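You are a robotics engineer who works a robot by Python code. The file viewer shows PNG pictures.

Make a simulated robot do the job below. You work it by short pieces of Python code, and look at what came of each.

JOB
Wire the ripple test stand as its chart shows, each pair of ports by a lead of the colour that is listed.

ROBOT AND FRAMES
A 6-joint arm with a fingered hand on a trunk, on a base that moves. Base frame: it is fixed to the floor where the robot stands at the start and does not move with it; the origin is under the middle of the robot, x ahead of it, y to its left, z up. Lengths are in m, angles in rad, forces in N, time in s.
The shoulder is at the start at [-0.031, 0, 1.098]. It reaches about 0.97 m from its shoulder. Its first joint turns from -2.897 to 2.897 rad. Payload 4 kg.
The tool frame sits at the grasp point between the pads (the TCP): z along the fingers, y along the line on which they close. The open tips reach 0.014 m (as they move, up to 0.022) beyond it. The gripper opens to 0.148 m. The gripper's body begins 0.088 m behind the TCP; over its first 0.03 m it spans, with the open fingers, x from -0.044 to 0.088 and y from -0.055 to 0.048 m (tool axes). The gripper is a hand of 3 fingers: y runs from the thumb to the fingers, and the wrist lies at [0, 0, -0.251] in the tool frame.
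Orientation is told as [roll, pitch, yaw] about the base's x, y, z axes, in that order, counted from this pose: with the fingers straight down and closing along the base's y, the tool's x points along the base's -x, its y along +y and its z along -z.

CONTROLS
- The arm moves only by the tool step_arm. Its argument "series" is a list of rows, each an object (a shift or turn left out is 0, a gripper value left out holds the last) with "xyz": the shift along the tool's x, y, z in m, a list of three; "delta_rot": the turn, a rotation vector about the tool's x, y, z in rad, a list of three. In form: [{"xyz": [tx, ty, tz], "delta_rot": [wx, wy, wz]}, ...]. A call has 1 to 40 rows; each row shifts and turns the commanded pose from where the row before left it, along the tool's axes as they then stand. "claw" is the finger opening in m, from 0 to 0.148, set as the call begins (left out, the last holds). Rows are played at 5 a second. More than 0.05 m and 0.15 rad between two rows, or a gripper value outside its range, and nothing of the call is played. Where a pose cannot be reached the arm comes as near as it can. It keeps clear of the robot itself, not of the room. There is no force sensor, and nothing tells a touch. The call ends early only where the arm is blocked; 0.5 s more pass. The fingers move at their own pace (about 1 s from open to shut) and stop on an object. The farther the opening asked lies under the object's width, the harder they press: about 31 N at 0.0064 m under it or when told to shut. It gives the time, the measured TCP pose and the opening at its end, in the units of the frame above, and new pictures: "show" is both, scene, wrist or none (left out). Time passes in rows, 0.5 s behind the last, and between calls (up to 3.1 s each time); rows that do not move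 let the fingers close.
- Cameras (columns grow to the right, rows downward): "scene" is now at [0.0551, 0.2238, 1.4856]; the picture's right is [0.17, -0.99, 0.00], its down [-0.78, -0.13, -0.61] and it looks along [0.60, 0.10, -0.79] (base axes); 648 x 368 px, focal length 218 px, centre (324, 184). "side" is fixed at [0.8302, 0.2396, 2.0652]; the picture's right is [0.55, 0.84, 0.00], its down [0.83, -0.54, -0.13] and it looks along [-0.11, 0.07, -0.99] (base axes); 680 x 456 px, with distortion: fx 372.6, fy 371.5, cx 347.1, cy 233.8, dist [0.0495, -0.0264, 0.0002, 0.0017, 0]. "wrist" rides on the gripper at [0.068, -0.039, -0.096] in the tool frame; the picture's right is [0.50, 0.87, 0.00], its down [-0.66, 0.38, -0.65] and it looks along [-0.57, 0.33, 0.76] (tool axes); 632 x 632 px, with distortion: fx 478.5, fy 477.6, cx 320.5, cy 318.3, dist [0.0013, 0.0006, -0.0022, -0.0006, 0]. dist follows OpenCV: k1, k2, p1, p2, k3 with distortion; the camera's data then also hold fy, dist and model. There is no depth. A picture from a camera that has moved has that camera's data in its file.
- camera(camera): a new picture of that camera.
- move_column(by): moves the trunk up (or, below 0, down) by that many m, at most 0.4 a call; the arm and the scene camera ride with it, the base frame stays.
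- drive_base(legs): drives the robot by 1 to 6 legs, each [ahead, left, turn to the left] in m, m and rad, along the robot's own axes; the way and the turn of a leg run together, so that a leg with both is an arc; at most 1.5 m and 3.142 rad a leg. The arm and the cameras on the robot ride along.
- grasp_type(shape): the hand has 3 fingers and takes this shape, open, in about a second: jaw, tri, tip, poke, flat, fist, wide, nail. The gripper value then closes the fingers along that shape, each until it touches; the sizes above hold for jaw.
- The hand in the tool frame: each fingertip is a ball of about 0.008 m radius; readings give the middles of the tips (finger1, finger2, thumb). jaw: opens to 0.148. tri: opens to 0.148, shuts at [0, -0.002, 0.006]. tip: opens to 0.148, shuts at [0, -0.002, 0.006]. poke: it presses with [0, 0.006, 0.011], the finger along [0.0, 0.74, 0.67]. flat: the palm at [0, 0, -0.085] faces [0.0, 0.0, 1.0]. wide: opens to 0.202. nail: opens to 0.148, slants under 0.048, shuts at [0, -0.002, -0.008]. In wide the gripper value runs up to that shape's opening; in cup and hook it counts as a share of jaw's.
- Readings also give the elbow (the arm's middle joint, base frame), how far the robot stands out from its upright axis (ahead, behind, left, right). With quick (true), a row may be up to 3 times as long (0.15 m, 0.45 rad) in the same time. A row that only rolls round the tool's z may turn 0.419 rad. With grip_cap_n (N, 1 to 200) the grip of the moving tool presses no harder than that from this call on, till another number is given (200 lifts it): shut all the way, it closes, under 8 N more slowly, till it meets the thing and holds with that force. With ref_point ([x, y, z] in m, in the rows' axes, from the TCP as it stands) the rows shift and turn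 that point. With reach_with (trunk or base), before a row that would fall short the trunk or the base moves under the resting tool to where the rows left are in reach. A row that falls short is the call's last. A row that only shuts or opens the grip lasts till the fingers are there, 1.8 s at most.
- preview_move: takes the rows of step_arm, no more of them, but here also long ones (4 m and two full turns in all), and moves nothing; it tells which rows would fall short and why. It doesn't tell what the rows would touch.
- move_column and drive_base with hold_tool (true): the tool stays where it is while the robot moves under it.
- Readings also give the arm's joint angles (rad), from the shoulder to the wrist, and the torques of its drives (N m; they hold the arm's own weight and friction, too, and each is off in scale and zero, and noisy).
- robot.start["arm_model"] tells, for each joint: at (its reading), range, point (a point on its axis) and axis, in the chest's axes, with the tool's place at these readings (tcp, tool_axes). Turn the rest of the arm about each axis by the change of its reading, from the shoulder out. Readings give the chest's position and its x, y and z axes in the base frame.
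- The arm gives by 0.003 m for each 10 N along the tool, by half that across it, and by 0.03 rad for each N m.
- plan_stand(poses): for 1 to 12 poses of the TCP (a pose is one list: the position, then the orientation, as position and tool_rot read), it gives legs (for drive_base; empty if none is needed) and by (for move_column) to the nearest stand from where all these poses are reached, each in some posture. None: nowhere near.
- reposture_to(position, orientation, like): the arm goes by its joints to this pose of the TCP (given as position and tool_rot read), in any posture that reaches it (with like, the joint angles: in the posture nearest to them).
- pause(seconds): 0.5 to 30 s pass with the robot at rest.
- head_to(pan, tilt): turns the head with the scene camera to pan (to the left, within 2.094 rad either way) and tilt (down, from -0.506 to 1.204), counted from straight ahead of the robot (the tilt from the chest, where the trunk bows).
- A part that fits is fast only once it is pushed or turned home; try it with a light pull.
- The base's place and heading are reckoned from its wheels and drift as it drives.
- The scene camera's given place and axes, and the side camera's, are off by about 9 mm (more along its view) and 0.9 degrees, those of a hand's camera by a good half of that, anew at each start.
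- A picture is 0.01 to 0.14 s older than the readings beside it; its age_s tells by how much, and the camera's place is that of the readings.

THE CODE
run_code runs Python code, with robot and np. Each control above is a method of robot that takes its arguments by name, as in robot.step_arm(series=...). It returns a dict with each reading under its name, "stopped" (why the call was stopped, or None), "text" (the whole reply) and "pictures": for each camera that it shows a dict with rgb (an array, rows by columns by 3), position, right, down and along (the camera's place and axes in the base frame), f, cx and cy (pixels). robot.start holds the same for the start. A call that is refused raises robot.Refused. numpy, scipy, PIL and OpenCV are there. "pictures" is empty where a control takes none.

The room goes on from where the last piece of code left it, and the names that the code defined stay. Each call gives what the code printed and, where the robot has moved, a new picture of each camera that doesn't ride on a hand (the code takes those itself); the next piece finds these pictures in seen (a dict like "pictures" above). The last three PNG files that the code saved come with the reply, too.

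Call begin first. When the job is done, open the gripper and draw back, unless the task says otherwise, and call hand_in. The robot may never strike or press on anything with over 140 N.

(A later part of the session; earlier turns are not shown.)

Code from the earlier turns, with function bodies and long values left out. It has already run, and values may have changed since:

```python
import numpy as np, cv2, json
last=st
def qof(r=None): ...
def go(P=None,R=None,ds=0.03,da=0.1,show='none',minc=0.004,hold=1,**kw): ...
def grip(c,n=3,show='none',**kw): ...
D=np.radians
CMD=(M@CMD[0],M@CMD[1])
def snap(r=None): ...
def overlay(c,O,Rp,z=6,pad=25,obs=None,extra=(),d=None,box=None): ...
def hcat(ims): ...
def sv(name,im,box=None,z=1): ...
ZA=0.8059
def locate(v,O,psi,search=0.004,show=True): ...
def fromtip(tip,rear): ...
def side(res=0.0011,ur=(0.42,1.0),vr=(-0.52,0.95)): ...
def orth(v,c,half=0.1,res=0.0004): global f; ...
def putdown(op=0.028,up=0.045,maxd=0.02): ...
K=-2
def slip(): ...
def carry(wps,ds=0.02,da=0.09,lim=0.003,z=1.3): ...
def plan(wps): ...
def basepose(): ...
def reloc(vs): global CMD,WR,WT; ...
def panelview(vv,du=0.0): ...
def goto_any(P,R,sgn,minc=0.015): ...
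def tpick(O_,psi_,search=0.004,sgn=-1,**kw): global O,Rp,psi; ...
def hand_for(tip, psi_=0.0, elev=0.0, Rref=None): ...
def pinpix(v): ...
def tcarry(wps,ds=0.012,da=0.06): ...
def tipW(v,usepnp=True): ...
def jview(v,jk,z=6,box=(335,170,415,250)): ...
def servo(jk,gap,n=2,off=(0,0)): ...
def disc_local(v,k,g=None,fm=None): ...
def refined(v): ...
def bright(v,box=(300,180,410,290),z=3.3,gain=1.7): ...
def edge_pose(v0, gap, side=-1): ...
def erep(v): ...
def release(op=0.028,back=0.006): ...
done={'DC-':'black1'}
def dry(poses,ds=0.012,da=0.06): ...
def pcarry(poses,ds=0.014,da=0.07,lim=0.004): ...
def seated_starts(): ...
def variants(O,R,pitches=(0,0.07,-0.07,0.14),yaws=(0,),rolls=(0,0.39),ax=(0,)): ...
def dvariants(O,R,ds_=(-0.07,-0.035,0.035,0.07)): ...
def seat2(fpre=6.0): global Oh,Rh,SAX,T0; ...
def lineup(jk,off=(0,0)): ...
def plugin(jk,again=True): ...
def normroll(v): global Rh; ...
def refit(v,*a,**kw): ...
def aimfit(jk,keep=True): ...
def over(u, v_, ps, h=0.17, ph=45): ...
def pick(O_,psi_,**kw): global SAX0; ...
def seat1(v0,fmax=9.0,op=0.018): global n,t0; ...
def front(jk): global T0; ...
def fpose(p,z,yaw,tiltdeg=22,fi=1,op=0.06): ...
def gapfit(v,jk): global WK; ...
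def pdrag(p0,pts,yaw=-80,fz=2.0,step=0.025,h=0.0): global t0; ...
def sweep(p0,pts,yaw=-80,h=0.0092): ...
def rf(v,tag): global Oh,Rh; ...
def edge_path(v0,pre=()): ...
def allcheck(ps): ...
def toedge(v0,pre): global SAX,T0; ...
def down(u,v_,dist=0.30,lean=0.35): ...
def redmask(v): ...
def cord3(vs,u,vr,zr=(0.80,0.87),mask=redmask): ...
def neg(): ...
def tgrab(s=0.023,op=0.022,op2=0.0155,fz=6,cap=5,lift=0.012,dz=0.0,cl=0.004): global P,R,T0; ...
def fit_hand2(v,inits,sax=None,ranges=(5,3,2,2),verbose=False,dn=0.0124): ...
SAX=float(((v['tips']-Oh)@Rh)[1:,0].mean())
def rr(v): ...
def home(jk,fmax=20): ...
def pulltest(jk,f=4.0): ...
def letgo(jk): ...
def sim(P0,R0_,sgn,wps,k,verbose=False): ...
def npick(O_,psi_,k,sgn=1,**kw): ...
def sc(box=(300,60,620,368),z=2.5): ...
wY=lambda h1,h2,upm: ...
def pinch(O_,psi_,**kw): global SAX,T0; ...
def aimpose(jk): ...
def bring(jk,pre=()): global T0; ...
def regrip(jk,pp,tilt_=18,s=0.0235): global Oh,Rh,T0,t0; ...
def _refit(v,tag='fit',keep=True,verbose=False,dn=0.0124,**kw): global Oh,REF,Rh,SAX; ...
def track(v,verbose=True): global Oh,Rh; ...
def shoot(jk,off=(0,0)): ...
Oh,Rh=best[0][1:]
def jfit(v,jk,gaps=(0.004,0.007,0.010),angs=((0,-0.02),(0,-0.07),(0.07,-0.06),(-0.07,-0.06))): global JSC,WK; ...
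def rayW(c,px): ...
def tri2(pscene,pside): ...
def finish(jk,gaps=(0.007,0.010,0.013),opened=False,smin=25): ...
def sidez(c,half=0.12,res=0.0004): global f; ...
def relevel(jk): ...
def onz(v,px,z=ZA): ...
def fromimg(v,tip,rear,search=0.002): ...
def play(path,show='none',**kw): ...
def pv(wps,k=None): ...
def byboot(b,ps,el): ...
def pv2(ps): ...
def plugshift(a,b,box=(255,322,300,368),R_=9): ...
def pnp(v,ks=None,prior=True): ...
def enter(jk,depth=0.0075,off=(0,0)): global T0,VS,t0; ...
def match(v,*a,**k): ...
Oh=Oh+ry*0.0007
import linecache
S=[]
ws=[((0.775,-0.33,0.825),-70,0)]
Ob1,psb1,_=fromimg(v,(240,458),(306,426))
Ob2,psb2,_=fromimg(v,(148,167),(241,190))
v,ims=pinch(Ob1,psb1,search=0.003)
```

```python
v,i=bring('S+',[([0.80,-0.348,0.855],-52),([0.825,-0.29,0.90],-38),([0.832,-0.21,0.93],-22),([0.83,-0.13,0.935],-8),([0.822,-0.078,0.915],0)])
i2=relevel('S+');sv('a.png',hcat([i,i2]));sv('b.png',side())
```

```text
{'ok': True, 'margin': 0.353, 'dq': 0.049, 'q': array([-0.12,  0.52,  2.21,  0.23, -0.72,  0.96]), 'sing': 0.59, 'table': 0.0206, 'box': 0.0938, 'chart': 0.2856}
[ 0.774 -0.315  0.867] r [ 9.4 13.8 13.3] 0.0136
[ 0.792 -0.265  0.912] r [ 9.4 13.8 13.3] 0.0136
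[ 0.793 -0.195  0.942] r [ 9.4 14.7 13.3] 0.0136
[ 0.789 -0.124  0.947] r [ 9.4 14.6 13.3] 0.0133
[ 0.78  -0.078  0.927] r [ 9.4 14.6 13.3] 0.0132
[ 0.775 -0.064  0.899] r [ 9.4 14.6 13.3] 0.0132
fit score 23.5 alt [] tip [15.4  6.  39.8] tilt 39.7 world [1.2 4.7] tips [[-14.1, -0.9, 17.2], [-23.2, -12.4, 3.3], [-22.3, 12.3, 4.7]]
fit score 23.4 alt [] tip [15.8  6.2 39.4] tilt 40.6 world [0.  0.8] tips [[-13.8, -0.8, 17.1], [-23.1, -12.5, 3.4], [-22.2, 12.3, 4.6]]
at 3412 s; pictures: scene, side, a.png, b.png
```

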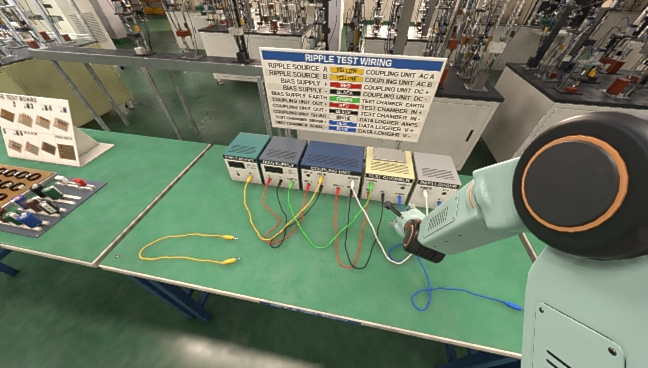

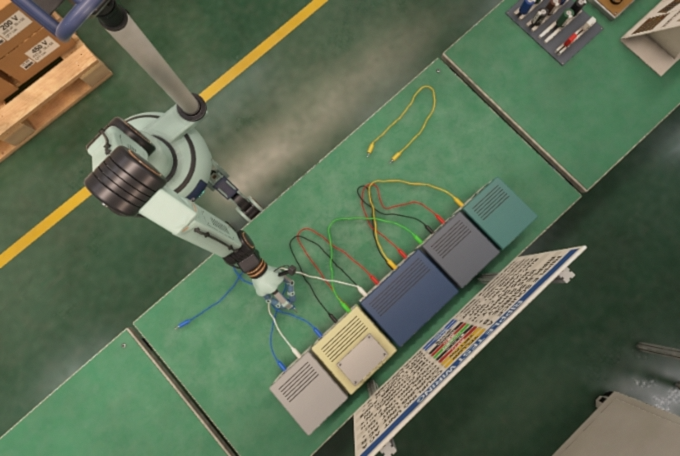

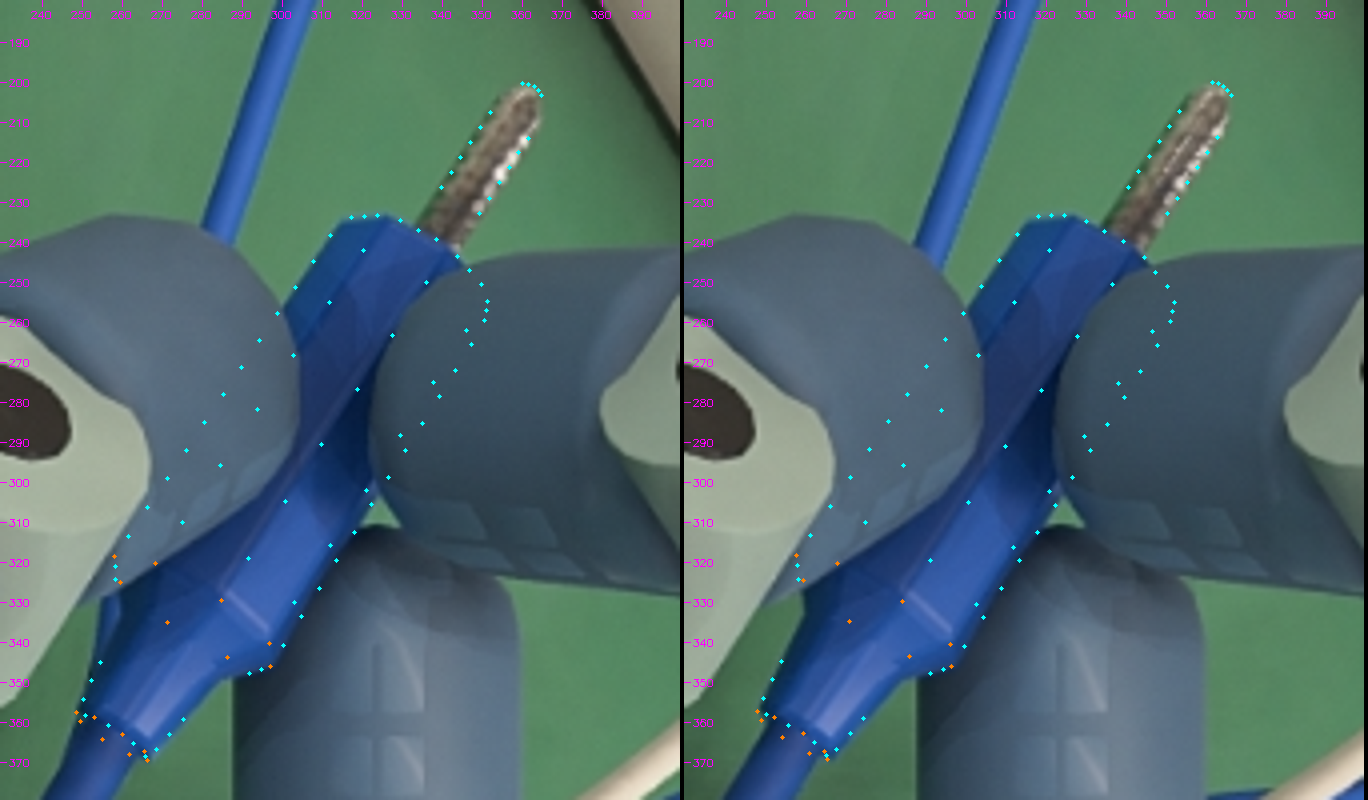

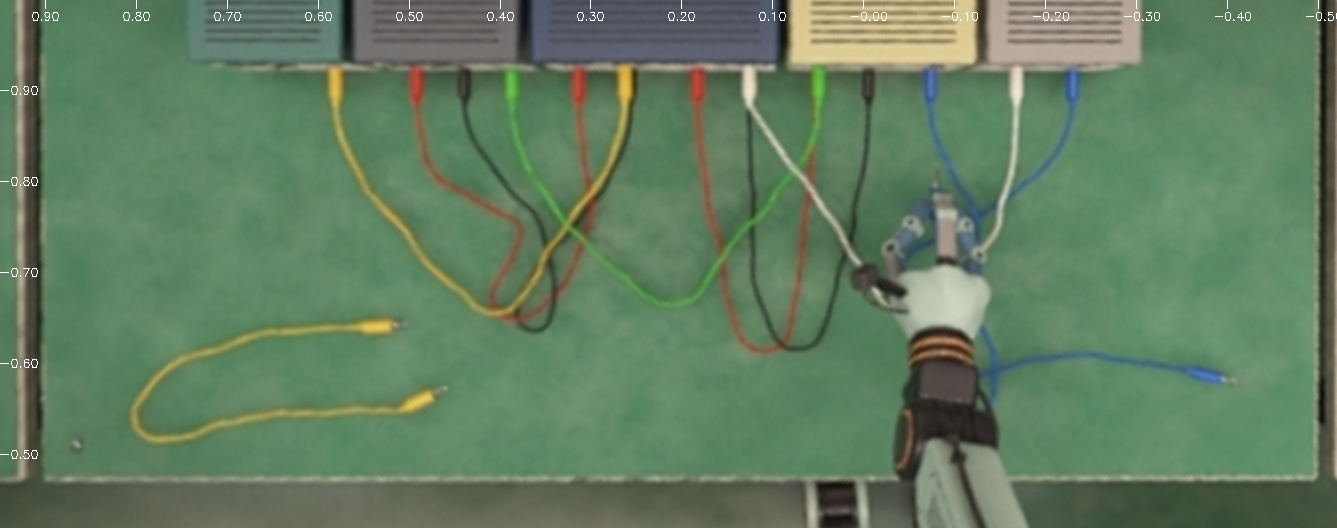

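```python
i2=relevel('S+')
ok=shoot('S+',off=(0,0.1))
```

```text
fit score 23.6 alt [] tip [15.9  6.2 39.4] tilt 40.6 world [-0.1  0. ] tips [[-13.8, -0.9, 17.1], [-23.1, -12.5, 3.3], [-22.2, 12.3, 4.7]]
track [-0.3 -0.1  0.3]
[[-9.5, -0.1, -0.9, -0.6, 0.0, 0.0], [-7.6, 0.0, 0.3, -0.5, 0.0, 0.0], [-6.5, -0.7, 0.5, 1.1, 0.0, 0.0], [-5.1, 0.7, 0.7, 0.7, 0.0, 0.0], [-3.6, 1.0, 0.6, -0.2, 0.0, 0.0], [-1.9, 1.1, -0.6, 0.1, 0.0, 0.0], [-2.0, -0.5, 0.7, -1.0, 0.0, 0.0], [-1.2, -0.1, 1.5, -0.9, 0.0, -0.0], [-1.2, -0.0, 0.1, 0.2, 0.0, -0.0], [0.2, -0.2, 0.1, -0.5, 0.0, -0.0], [1.2, 0.1, 0.9, -1.1, 0.0, -0.0], [1.0, 0.4, -0.0, -0.3, 0.0, -0.0], [2.1, 0.3, -0.2, -1.0, 0.0, -0.0], [3.1, 0.6, -0.4, -0.1, 0.0, -0.0], [4.4, 0.1, 0.2, 1.2, 0.0, 0.1], [5.9, -0.5, -0.6, 1.4, 0.3, 0.7], [7.0, -0.4, -0.4, 2.1, 0.6, 0.7], [7.9, 0.4, 0.1, 2.3, 0.6, 0.6]]
entered True
at 3425 s; pictures: scene, side, b.png, c.png
```

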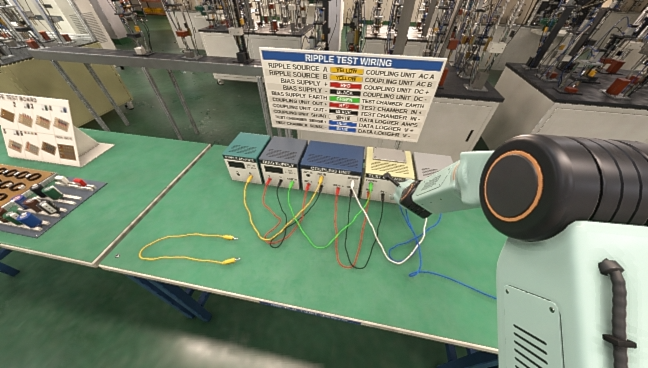

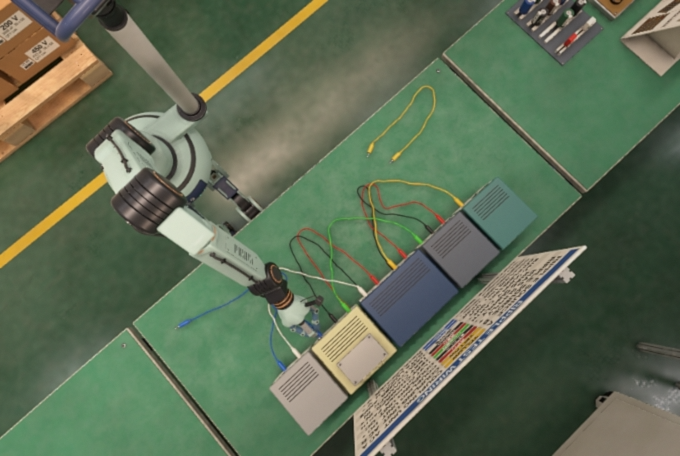

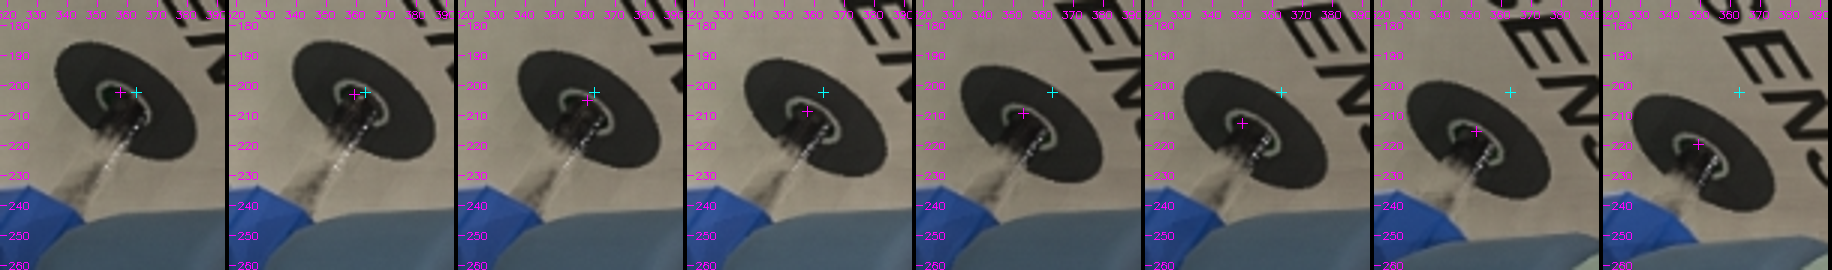

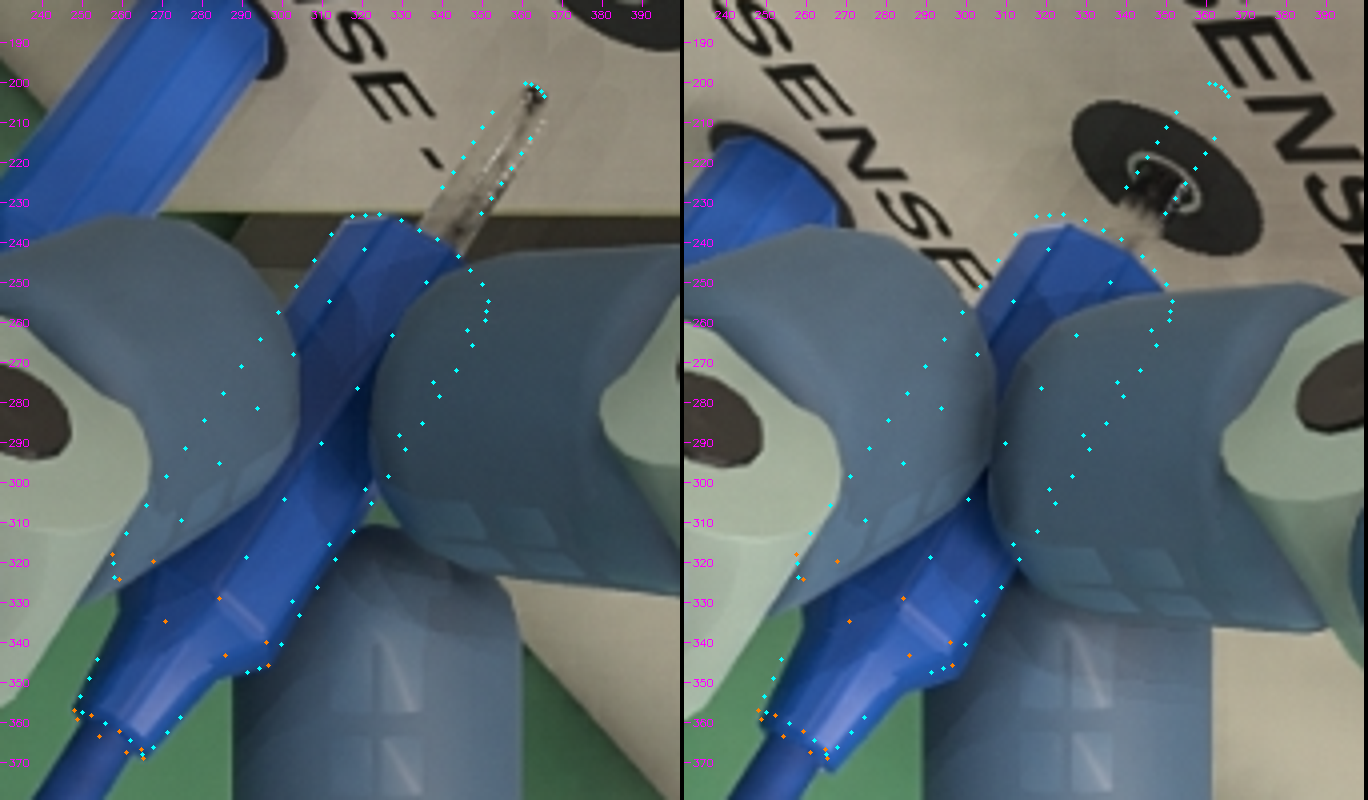

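```python
x=finish('S+')
```

```text
S+ gap mm 9.9 lat [-0.1  0.2] yaw,pitch [-0.4 -3. ] score 34.6
regrip err [-0.3  0.3 -0.2] r [13.  12.5 10.2] F [ 1.7  1.7 -1.1]
[(8.7, 2.6, 0.0), (9.6, 4.1, -0.1), (10.1, 5.1, -0.3), (11.3, 6.7, 0.4), (12.6, 6.4, -0.9), (14.4, 9.7, 0.8), (15.7, 10.9, -1.0), (18.7, 11.2, 1.3), (19.7, 14.5, 0.8), (20.6, 14.3, -0.9), (21.1, 20.6, 1.5)] lat [ 2.2 -0.2] [-20.6   1.4   1.5] slip 1.4
pull [ 8.3  1.2 -1.7] depth 18.2
re-press [ 0.4  1.9 -1.1]
S+ gap mm -0.0 lat [ 0.2 -0.1] yaw,pitch [0.6 0.7] score 36.7
at 3449 s; pictures: scene, side, a.png
```

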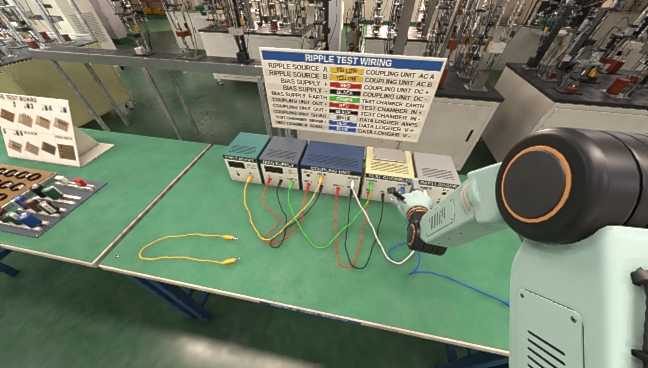

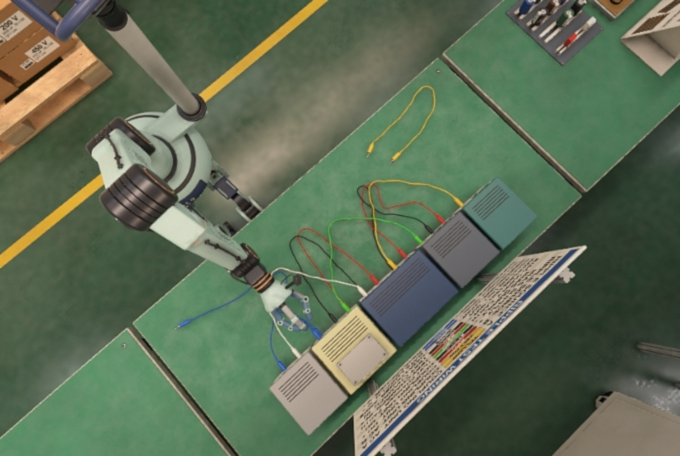

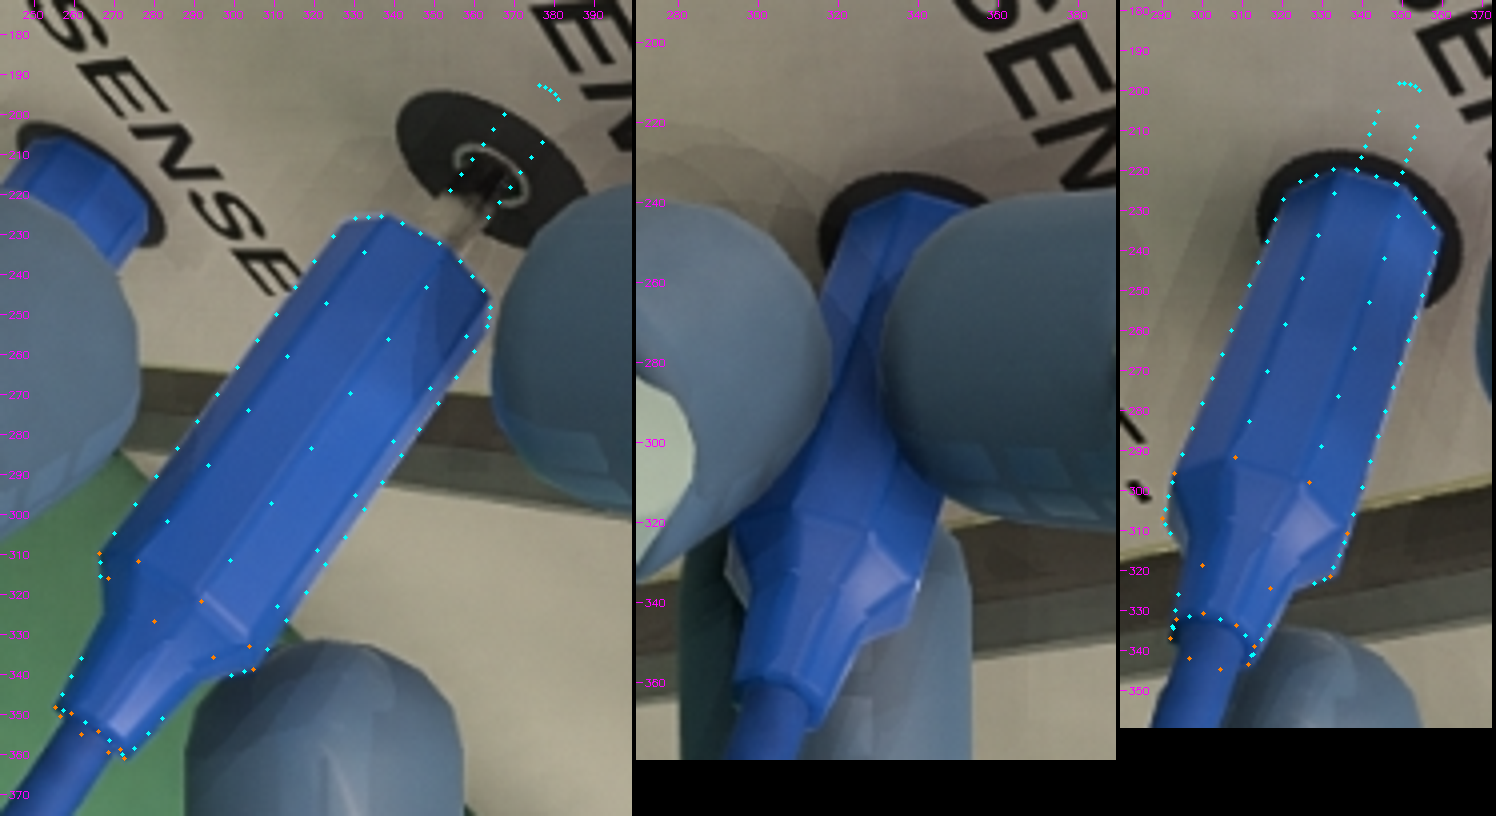

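```python
done['S+']='blue1'
go(CMD[0]+[-0.04,-0.03,0.04]);v=over(0.63,-0.14,0,h=0.17);sv('b.png',v['rgb'])
v,ims=pinch(Ob2,psb2,search=0.003)
sv('a.png',hcat(ims));print(Oh,Rh[:,0],last['opening'],qof().round(2))
```

```text
goj refused unsafe {'ok': True, 'margin': -0.163, 'dq': 0.073, 'q': array([-0.23,  0.14,  2.73,  0.28, -0.68,  0.95]), 'sing': 0.68, 'table': 0.1095, 'box': 0.1269, 'chart'
Traceback (most recent call last):
  File "code313", line 2, in <module>
    go(CMD[0]+[-0.04,-0.03,0.04]);v=over(0.63,-0.14,0,h=0.17);sv('b.png',v['rgb'])
                                    ~~~~^^^^^^^^^^^^^^^^^^^^^
  File "code115", line 5, in over
    R=Rg(D(ps),D(ph));P,R=aim([u,v_,ZT],R,h+0.12);goto_any(P,R,-1);return snap()
                                                  ~~~~~~~~^^^^^^^^
  File "code72", line 7, in goto_any
    return repost(P,R,sgn,minc=minc)
  File "code16", line 5, in repost
    assert margin(q1)>0.03,q1
           ^^^^^^^^^^^^^^^
AssertionError: [-0.2288  0.1447  2.729   0.2842 -0.6806  0.9533]
at 3450 s; pictures: scene, side
```

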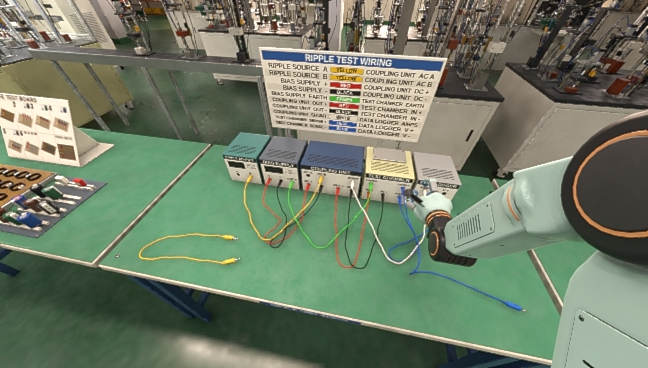

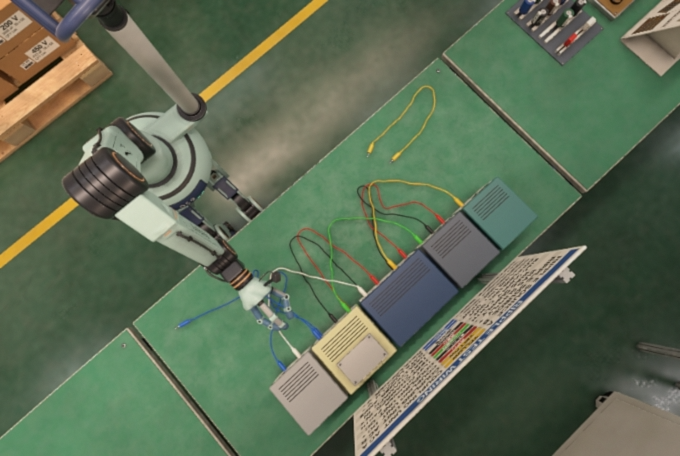

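```python
v,ims=pinch(Ob2,psb2,search=0.003)
sv('a.png',hcat(ims));print(Oh,Rh[:,0],last['opening'],qof().round(2));sv('b.png',hcat([sc((370,180,560,330),3.5),sidez((0.68,-0.17),0.2,0.0008)]))
```

```text
plug [ 0.5838 -0.3866  0.8062] psi -103.9 roll 1.0 n 56 cost 10
down op 0.0152 err [ 0.6 -0.  -0.2] tq [0.63, -16.04, 1.03, -1.82, 0.22, 0.77, -0.22] [[-10.1, 0.4, 21.9], [-22.7, -13.1, 3.4], [-24.2, 12.1, 3.7]]
shut op 0.0122 err [ 1.2  0.2 -1.7] tq [0.92, -16.08, 0.61, -0.72, 0.53, 0.21, -0.18] [[-18.8, 1.5, 12.9], [-22.5, -11.8, 3.6], [-23.6, 10.5, 2.6]]
r [ 5.2 13.7 11.2]
held op 0.0113 tip [10.7  8.7 40.7] x [-3.  -0.8 -0.  -3.3 -0.1 -2.5] world psi,elev [-106.4    0.1] n 23 c 13.2 tips [[-14.0, 0.2, 17.4], [-21.3, -12.6, 2.6], [-22.6, 12.1, 3.4]]
SAX0 -19.3
r [ 9.5 14.5 13.8]
[0.0022 0.0029 0.026 ] [0.4758 0.3241 0.8177] 0.0113 [ 0.15  0.78  1.92  1.86 -0.99  0.7 ]
at 3469 s; pictures: scene, side, a.png, b.png
```

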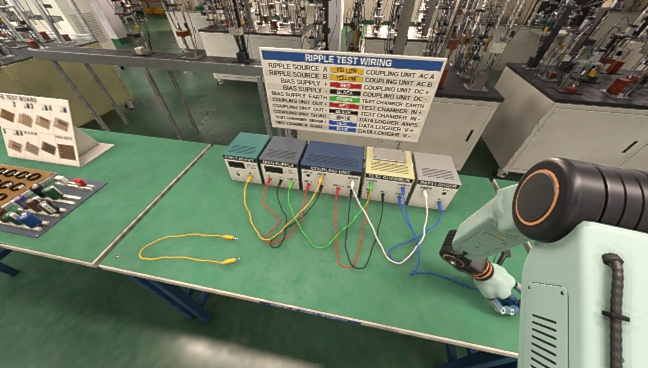

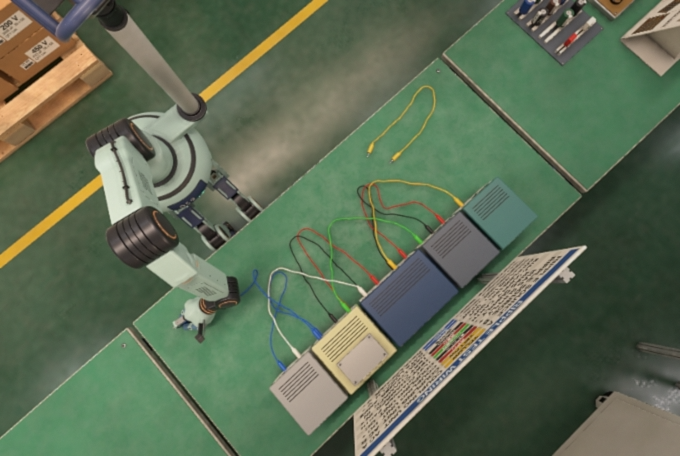

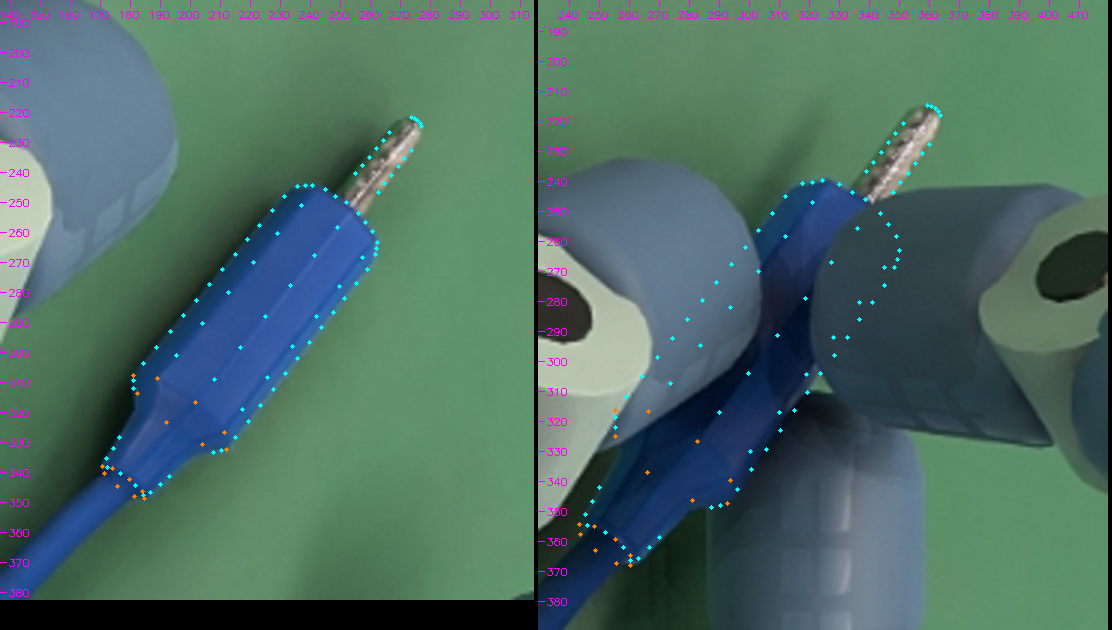

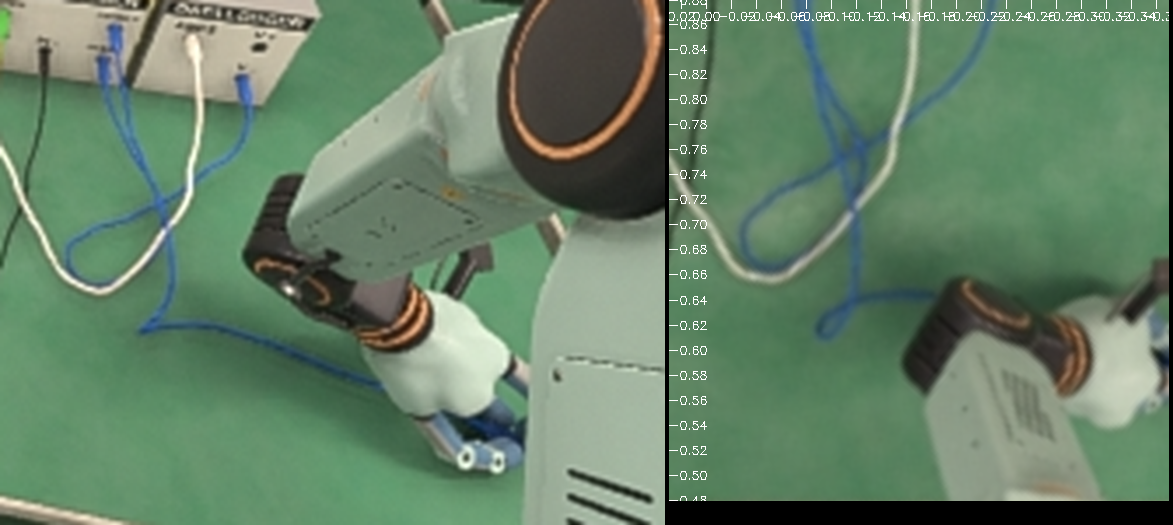

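```python
v,i=bring('V+',[([0.595,-0.40,0.85],-98),([0.675,-0.395,0.87],-76),([0.755,-0.355,0.885],-50),([0.80,-0.29,0.892],-24),([0.813,-0.238,0.89],-6)])
i2=relevel('V+');sv('a.png',hcat([i,i2]));sv('b.png',side())
```

```text
{'ok': True, 'margin': 0.392, 'dq': 0.091, 'q': array([ 0.31,  0.55,  2.15, -0.51, -0.7 ,  1.28]), 'sing': 0.66, 'table': 0.0236, 'box': 0.1253, 'chart': 0.3155}
[ 0.601 -0.359  0.862] r [ 9.5 14.5 13.8] 0.0119
[ 0.665 -0.355  0.882] r [ 9.  14.5 13.8] 0.0119
[ 0.729 -0.323  0.897] r [ 9.  14.4 13.6] 0.0125
[ 0.763 -0.273  0.904] r [ 9.  14.4 13.6] 0.0125
[ 0.772 -0.233  0.902] r [ 9.  14.4 13.6] 0.0125
[ 0.776 -0.213  0.899] r [ 9.  14.4 13.6] 0.0125
fit score 20.3 alt [(18.1, 4.3)] tip [15.4  9.9 36.3] tilt 42.3 world [2.4 7.2] tips [[-12.3, 1.3, 14.9], [-21.4, -12.2, 1.6], [-22.3, 12.3, 3.3]]
fit score 20.7 alt [] tip [15.7  9.9 36.1] tilt 43.0 world [0.1 0.8] tips [[-12.2, 1.3, 15.0], [-21.5, -12.1, 1.7], [-22.3, 12.3, 3.4]]
at 3479 s; pictures: scene, side, a.png, b.png
```

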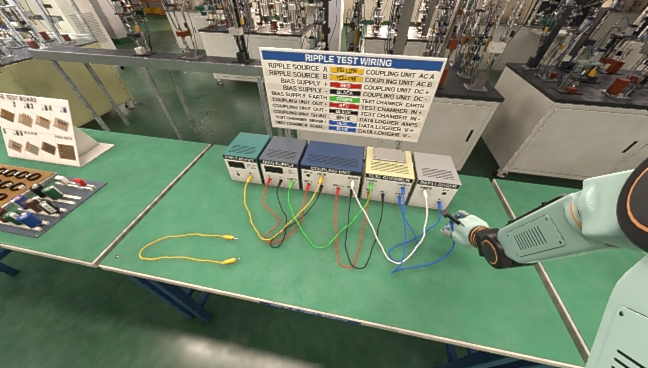

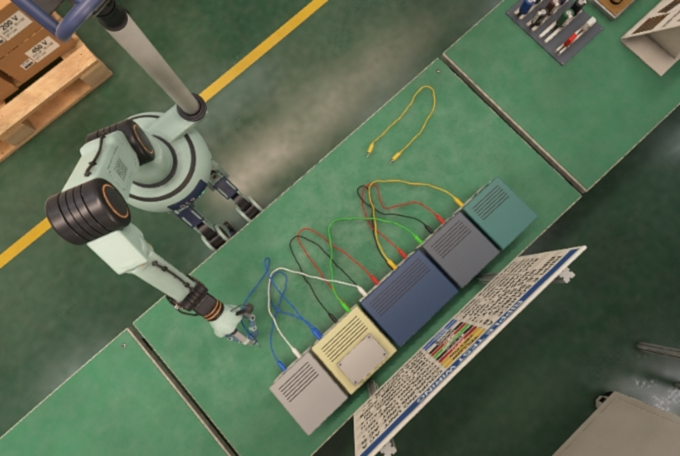

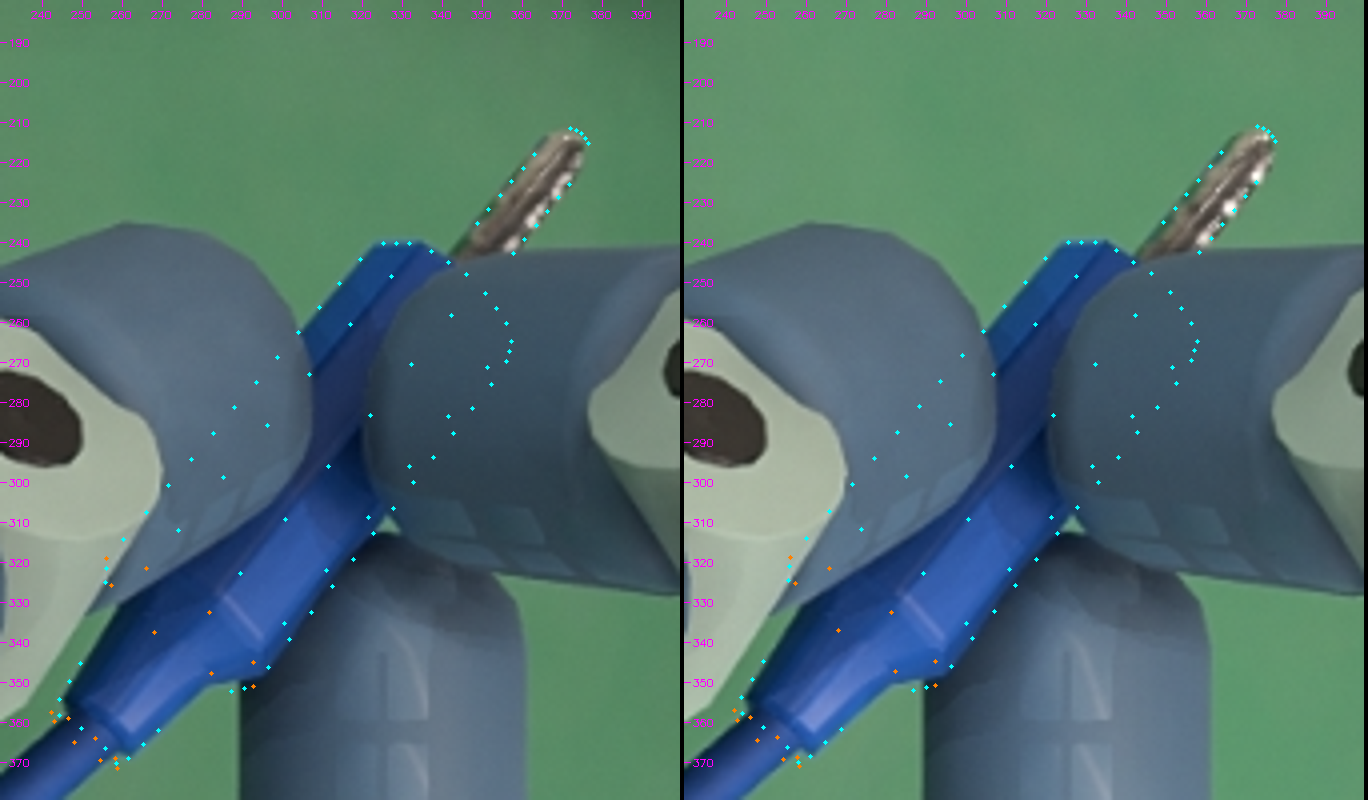

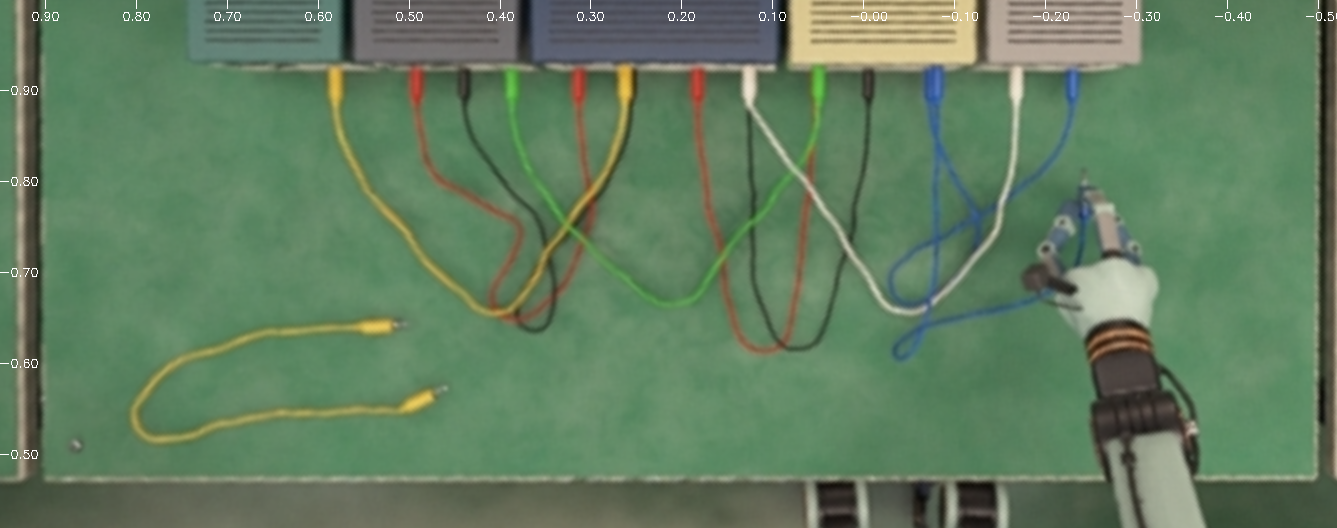

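```python
v=snap(play([CMD]*2,show='wrist'));O_s,R_s=Oh.copy(),Rh.copy()
ims=[]
for keep in (True,False):
    Oh,Rh=O_s.copy(),R_s.copy()
    ims.append(refit(v,keep=keep,pitches=(0,-0.05,-0.1,-0.15,0.05),rolls=(0,0.2,-0.2),dn=0.0128))
    ims.append(refit(v,keep=keep,pitches=(0,-0.05,0.05),rolls=(0,0.2,-0.2),dn=0.0128))
sv('a.png',hcat(ims[1::2]));print(SAX)
```

```text
fit score 20.8 alt [] tip [15.7 10.  36.2] tilt 43.0 world [0.  0.8] tips [[-12.2, 1.3, 15.0], [-21.5, -12.1, 1.8], [-22.4, 12.4, 3.5]]
fit score 20.8 alt [] tip [15.7 10.  36.2] tilt 43.0 world [0.1 0.8] tips [[-12.2, 1.3, 15.0], [-21.5, -12.1, 1.8], [-22.3, 12.4, 3.4]]
fit score 21.0 alt [] tip [15.7  9.9 36.1] tilt 43.0 world [0.1 0.8] tips [[-12.2, 1.3, 15.0], [-21.5, -12.1, 1.8], [-22.3, 12.4, 3.4]]
fit score 20.8 alt [] tip [15.7 10.  36.2] tilt 43.0 world [0.  0.8] tips [[-12.2, 1.3, 15.0], [-21.5, -12.1, 1.7], [-22.4, 12.4, 3.5]]
-0.02196263043760293
at 3479 s; pictures: scene, side, a.png
```

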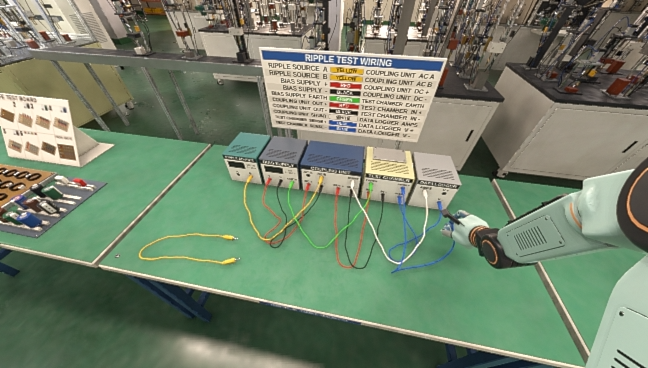

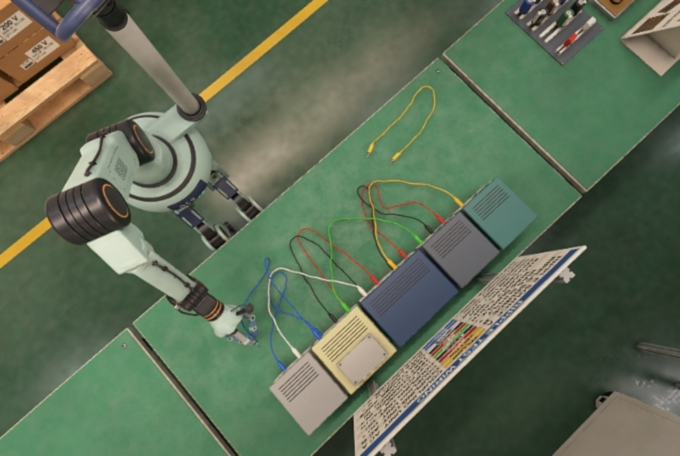

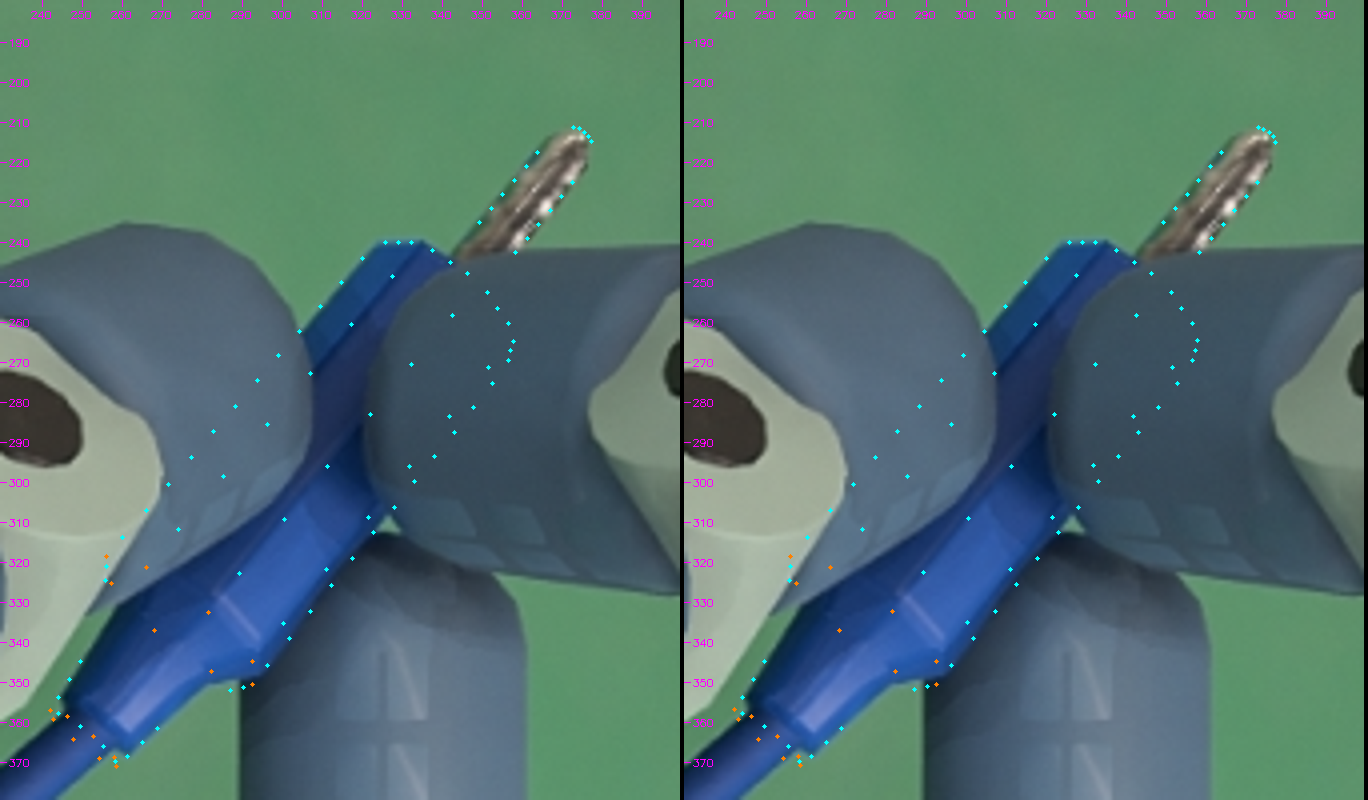

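```python
hits=[k for k in linecache.cache if k.startswith('code') and any('putdown(' in l and 'def ' not in l for l in linecache.cache[k][2]) and any('hand_for' in l for l in linecache.cache[k][2])]
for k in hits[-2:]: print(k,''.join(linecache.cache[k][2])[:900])
ps=[hand_for([0.805,-0.27,0.87],D(-22),0),hand_for([0.795,-0.305,0.835],D(-35),0),hand_for([0.795,-0.305,ZA+0.009],D(-35),0)];c=allcheck(ps);print(c);assert c['ok'] and c['margin']>0.03
for p_ in ps: v=snap(go(*p_,ds=0.012,da=0.07,show='wrist',minc=-0.004));print(rr(v))
v=putdown(maxd=0.016)
O_,ps_=fromtip(np.array([0.795,-0.305]),np.array([0.795,-0.305])-0.06*np.array([np.cos(D(-35)),np.sin(D(-35))]))
v=snap(grip(0.07,n=3,grip_cap_n=200,show='wrist'));Ob2,psb2,Rp=locate(v,O_,ps_,search=0.004);sv('a.png',hcat([v['rgb'],overlay(v,Ob2,Rp,z=3,pad=40)]))
```

```text
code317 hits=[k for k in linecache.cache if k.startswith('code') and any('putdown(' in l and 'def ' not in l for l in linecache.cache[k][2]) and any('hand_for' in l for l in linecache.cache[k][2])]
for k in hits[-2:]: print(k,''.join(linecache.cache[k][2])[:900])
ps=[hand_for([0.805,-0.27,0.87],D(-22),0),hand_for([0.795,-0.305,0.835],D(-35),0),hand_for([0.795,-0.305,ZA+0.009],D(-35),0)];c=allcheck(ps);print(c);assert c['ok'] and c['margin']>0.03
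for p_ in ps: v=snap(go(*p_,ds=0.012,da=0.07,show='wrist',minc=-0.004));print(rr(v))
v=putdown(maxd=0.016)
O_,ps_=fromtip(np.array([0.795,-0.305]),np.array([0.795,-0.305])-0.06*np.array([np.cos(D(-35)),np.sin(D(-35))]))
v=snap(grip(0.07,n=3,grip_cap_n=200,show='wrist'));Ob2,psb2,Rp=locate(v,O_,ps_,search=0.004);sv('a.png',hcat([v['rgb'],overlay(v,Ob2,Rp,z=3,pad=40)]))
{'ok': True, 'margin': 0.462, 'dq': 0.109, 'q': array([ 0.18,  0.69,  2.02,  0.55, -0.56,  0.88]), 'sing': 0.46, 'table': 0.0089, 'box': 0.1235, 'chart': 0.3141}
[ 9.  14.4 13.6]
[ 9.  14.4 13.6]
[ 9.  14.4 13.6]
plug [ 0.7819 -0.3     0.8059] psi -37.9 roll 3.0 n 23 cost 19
at 3490 s; pictures: scene, side, a.png
```

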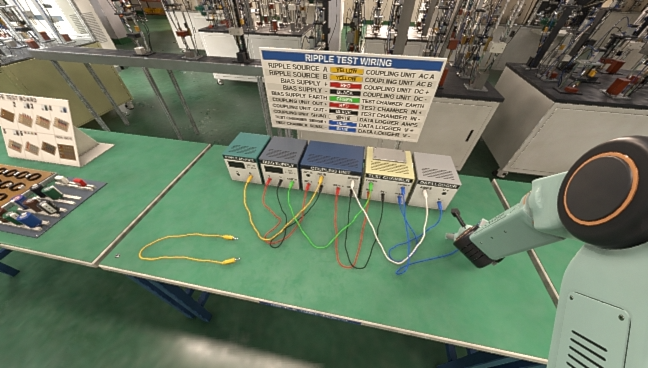

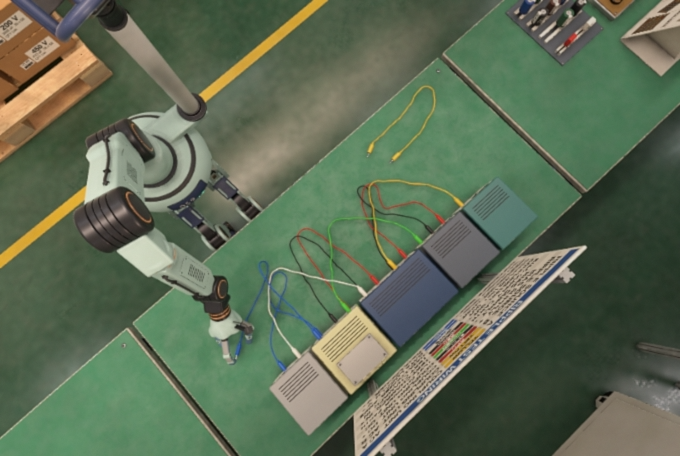

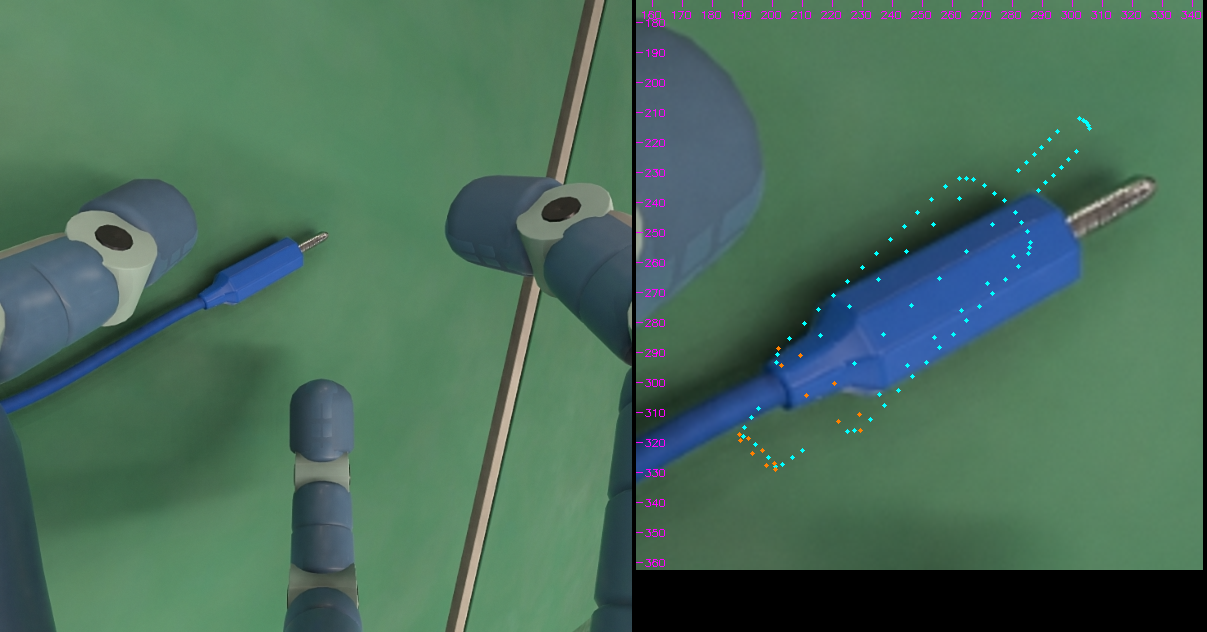

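```python
Ob2,psb2,_=fromimg(v,(328,234),(202,302))
v,ims=pinch(Ob2,psb2,search=0.002)
sv('a.png',hcat(ims));print(Oh,Rh[:,0],last['opening'],qof().round(2))
```

```text
plug [ 0.781  -0.3091  0.8059] psi -54.4 roll 21.0 n 57 cost 12
plug [ 0.7806 -0.3089  0.8061] psi -54.0 roll -19.0 n 54 cost 13
down op 0.0142 err [-0.6  1.1  0.4] tq [0.55, -15.96, 0.89, -0.52, 0.19, 0.69, -0.12] [[-11.4, -0.3, 21.7], [-24.4, -13.2, 3.4], [-24.3, 13.5, 3.4]]
shut op 0.0134 err [-0.3  0.9 -2. ] tq [1.77, -16.3, 0.92, -0.88, 0.37, 0.42, -0.15] [[-18.3, 0.8, 14.5], [-23.2, -13.3, 3.2], [-24.7, 10.6, 2.7]]
r [ 7.2 14.5 12. ]
held op 0.0135 tip [12.2  9.9 40.5] x [-1.8 -1.7  1.  -3.5  0.2 -4.1] world psi,elev [-58.2   0.1] n 23 c 14.4 tips [[-16.5, -2.0, 16.4], [-23.1, -11.9, 1.3], [-23.4, 11.8, 2.6]]
SAX0 -21.0
r [ 9.5 13.2 13.7]
[0.004  0.0037 0.0258] [0.4577 0.3466 0.8187] 0.0134 [ 0.06  0.78  1.91  1.08 -0.79  0.73]
at 3506 s; pictures: scene, side, a.png
```

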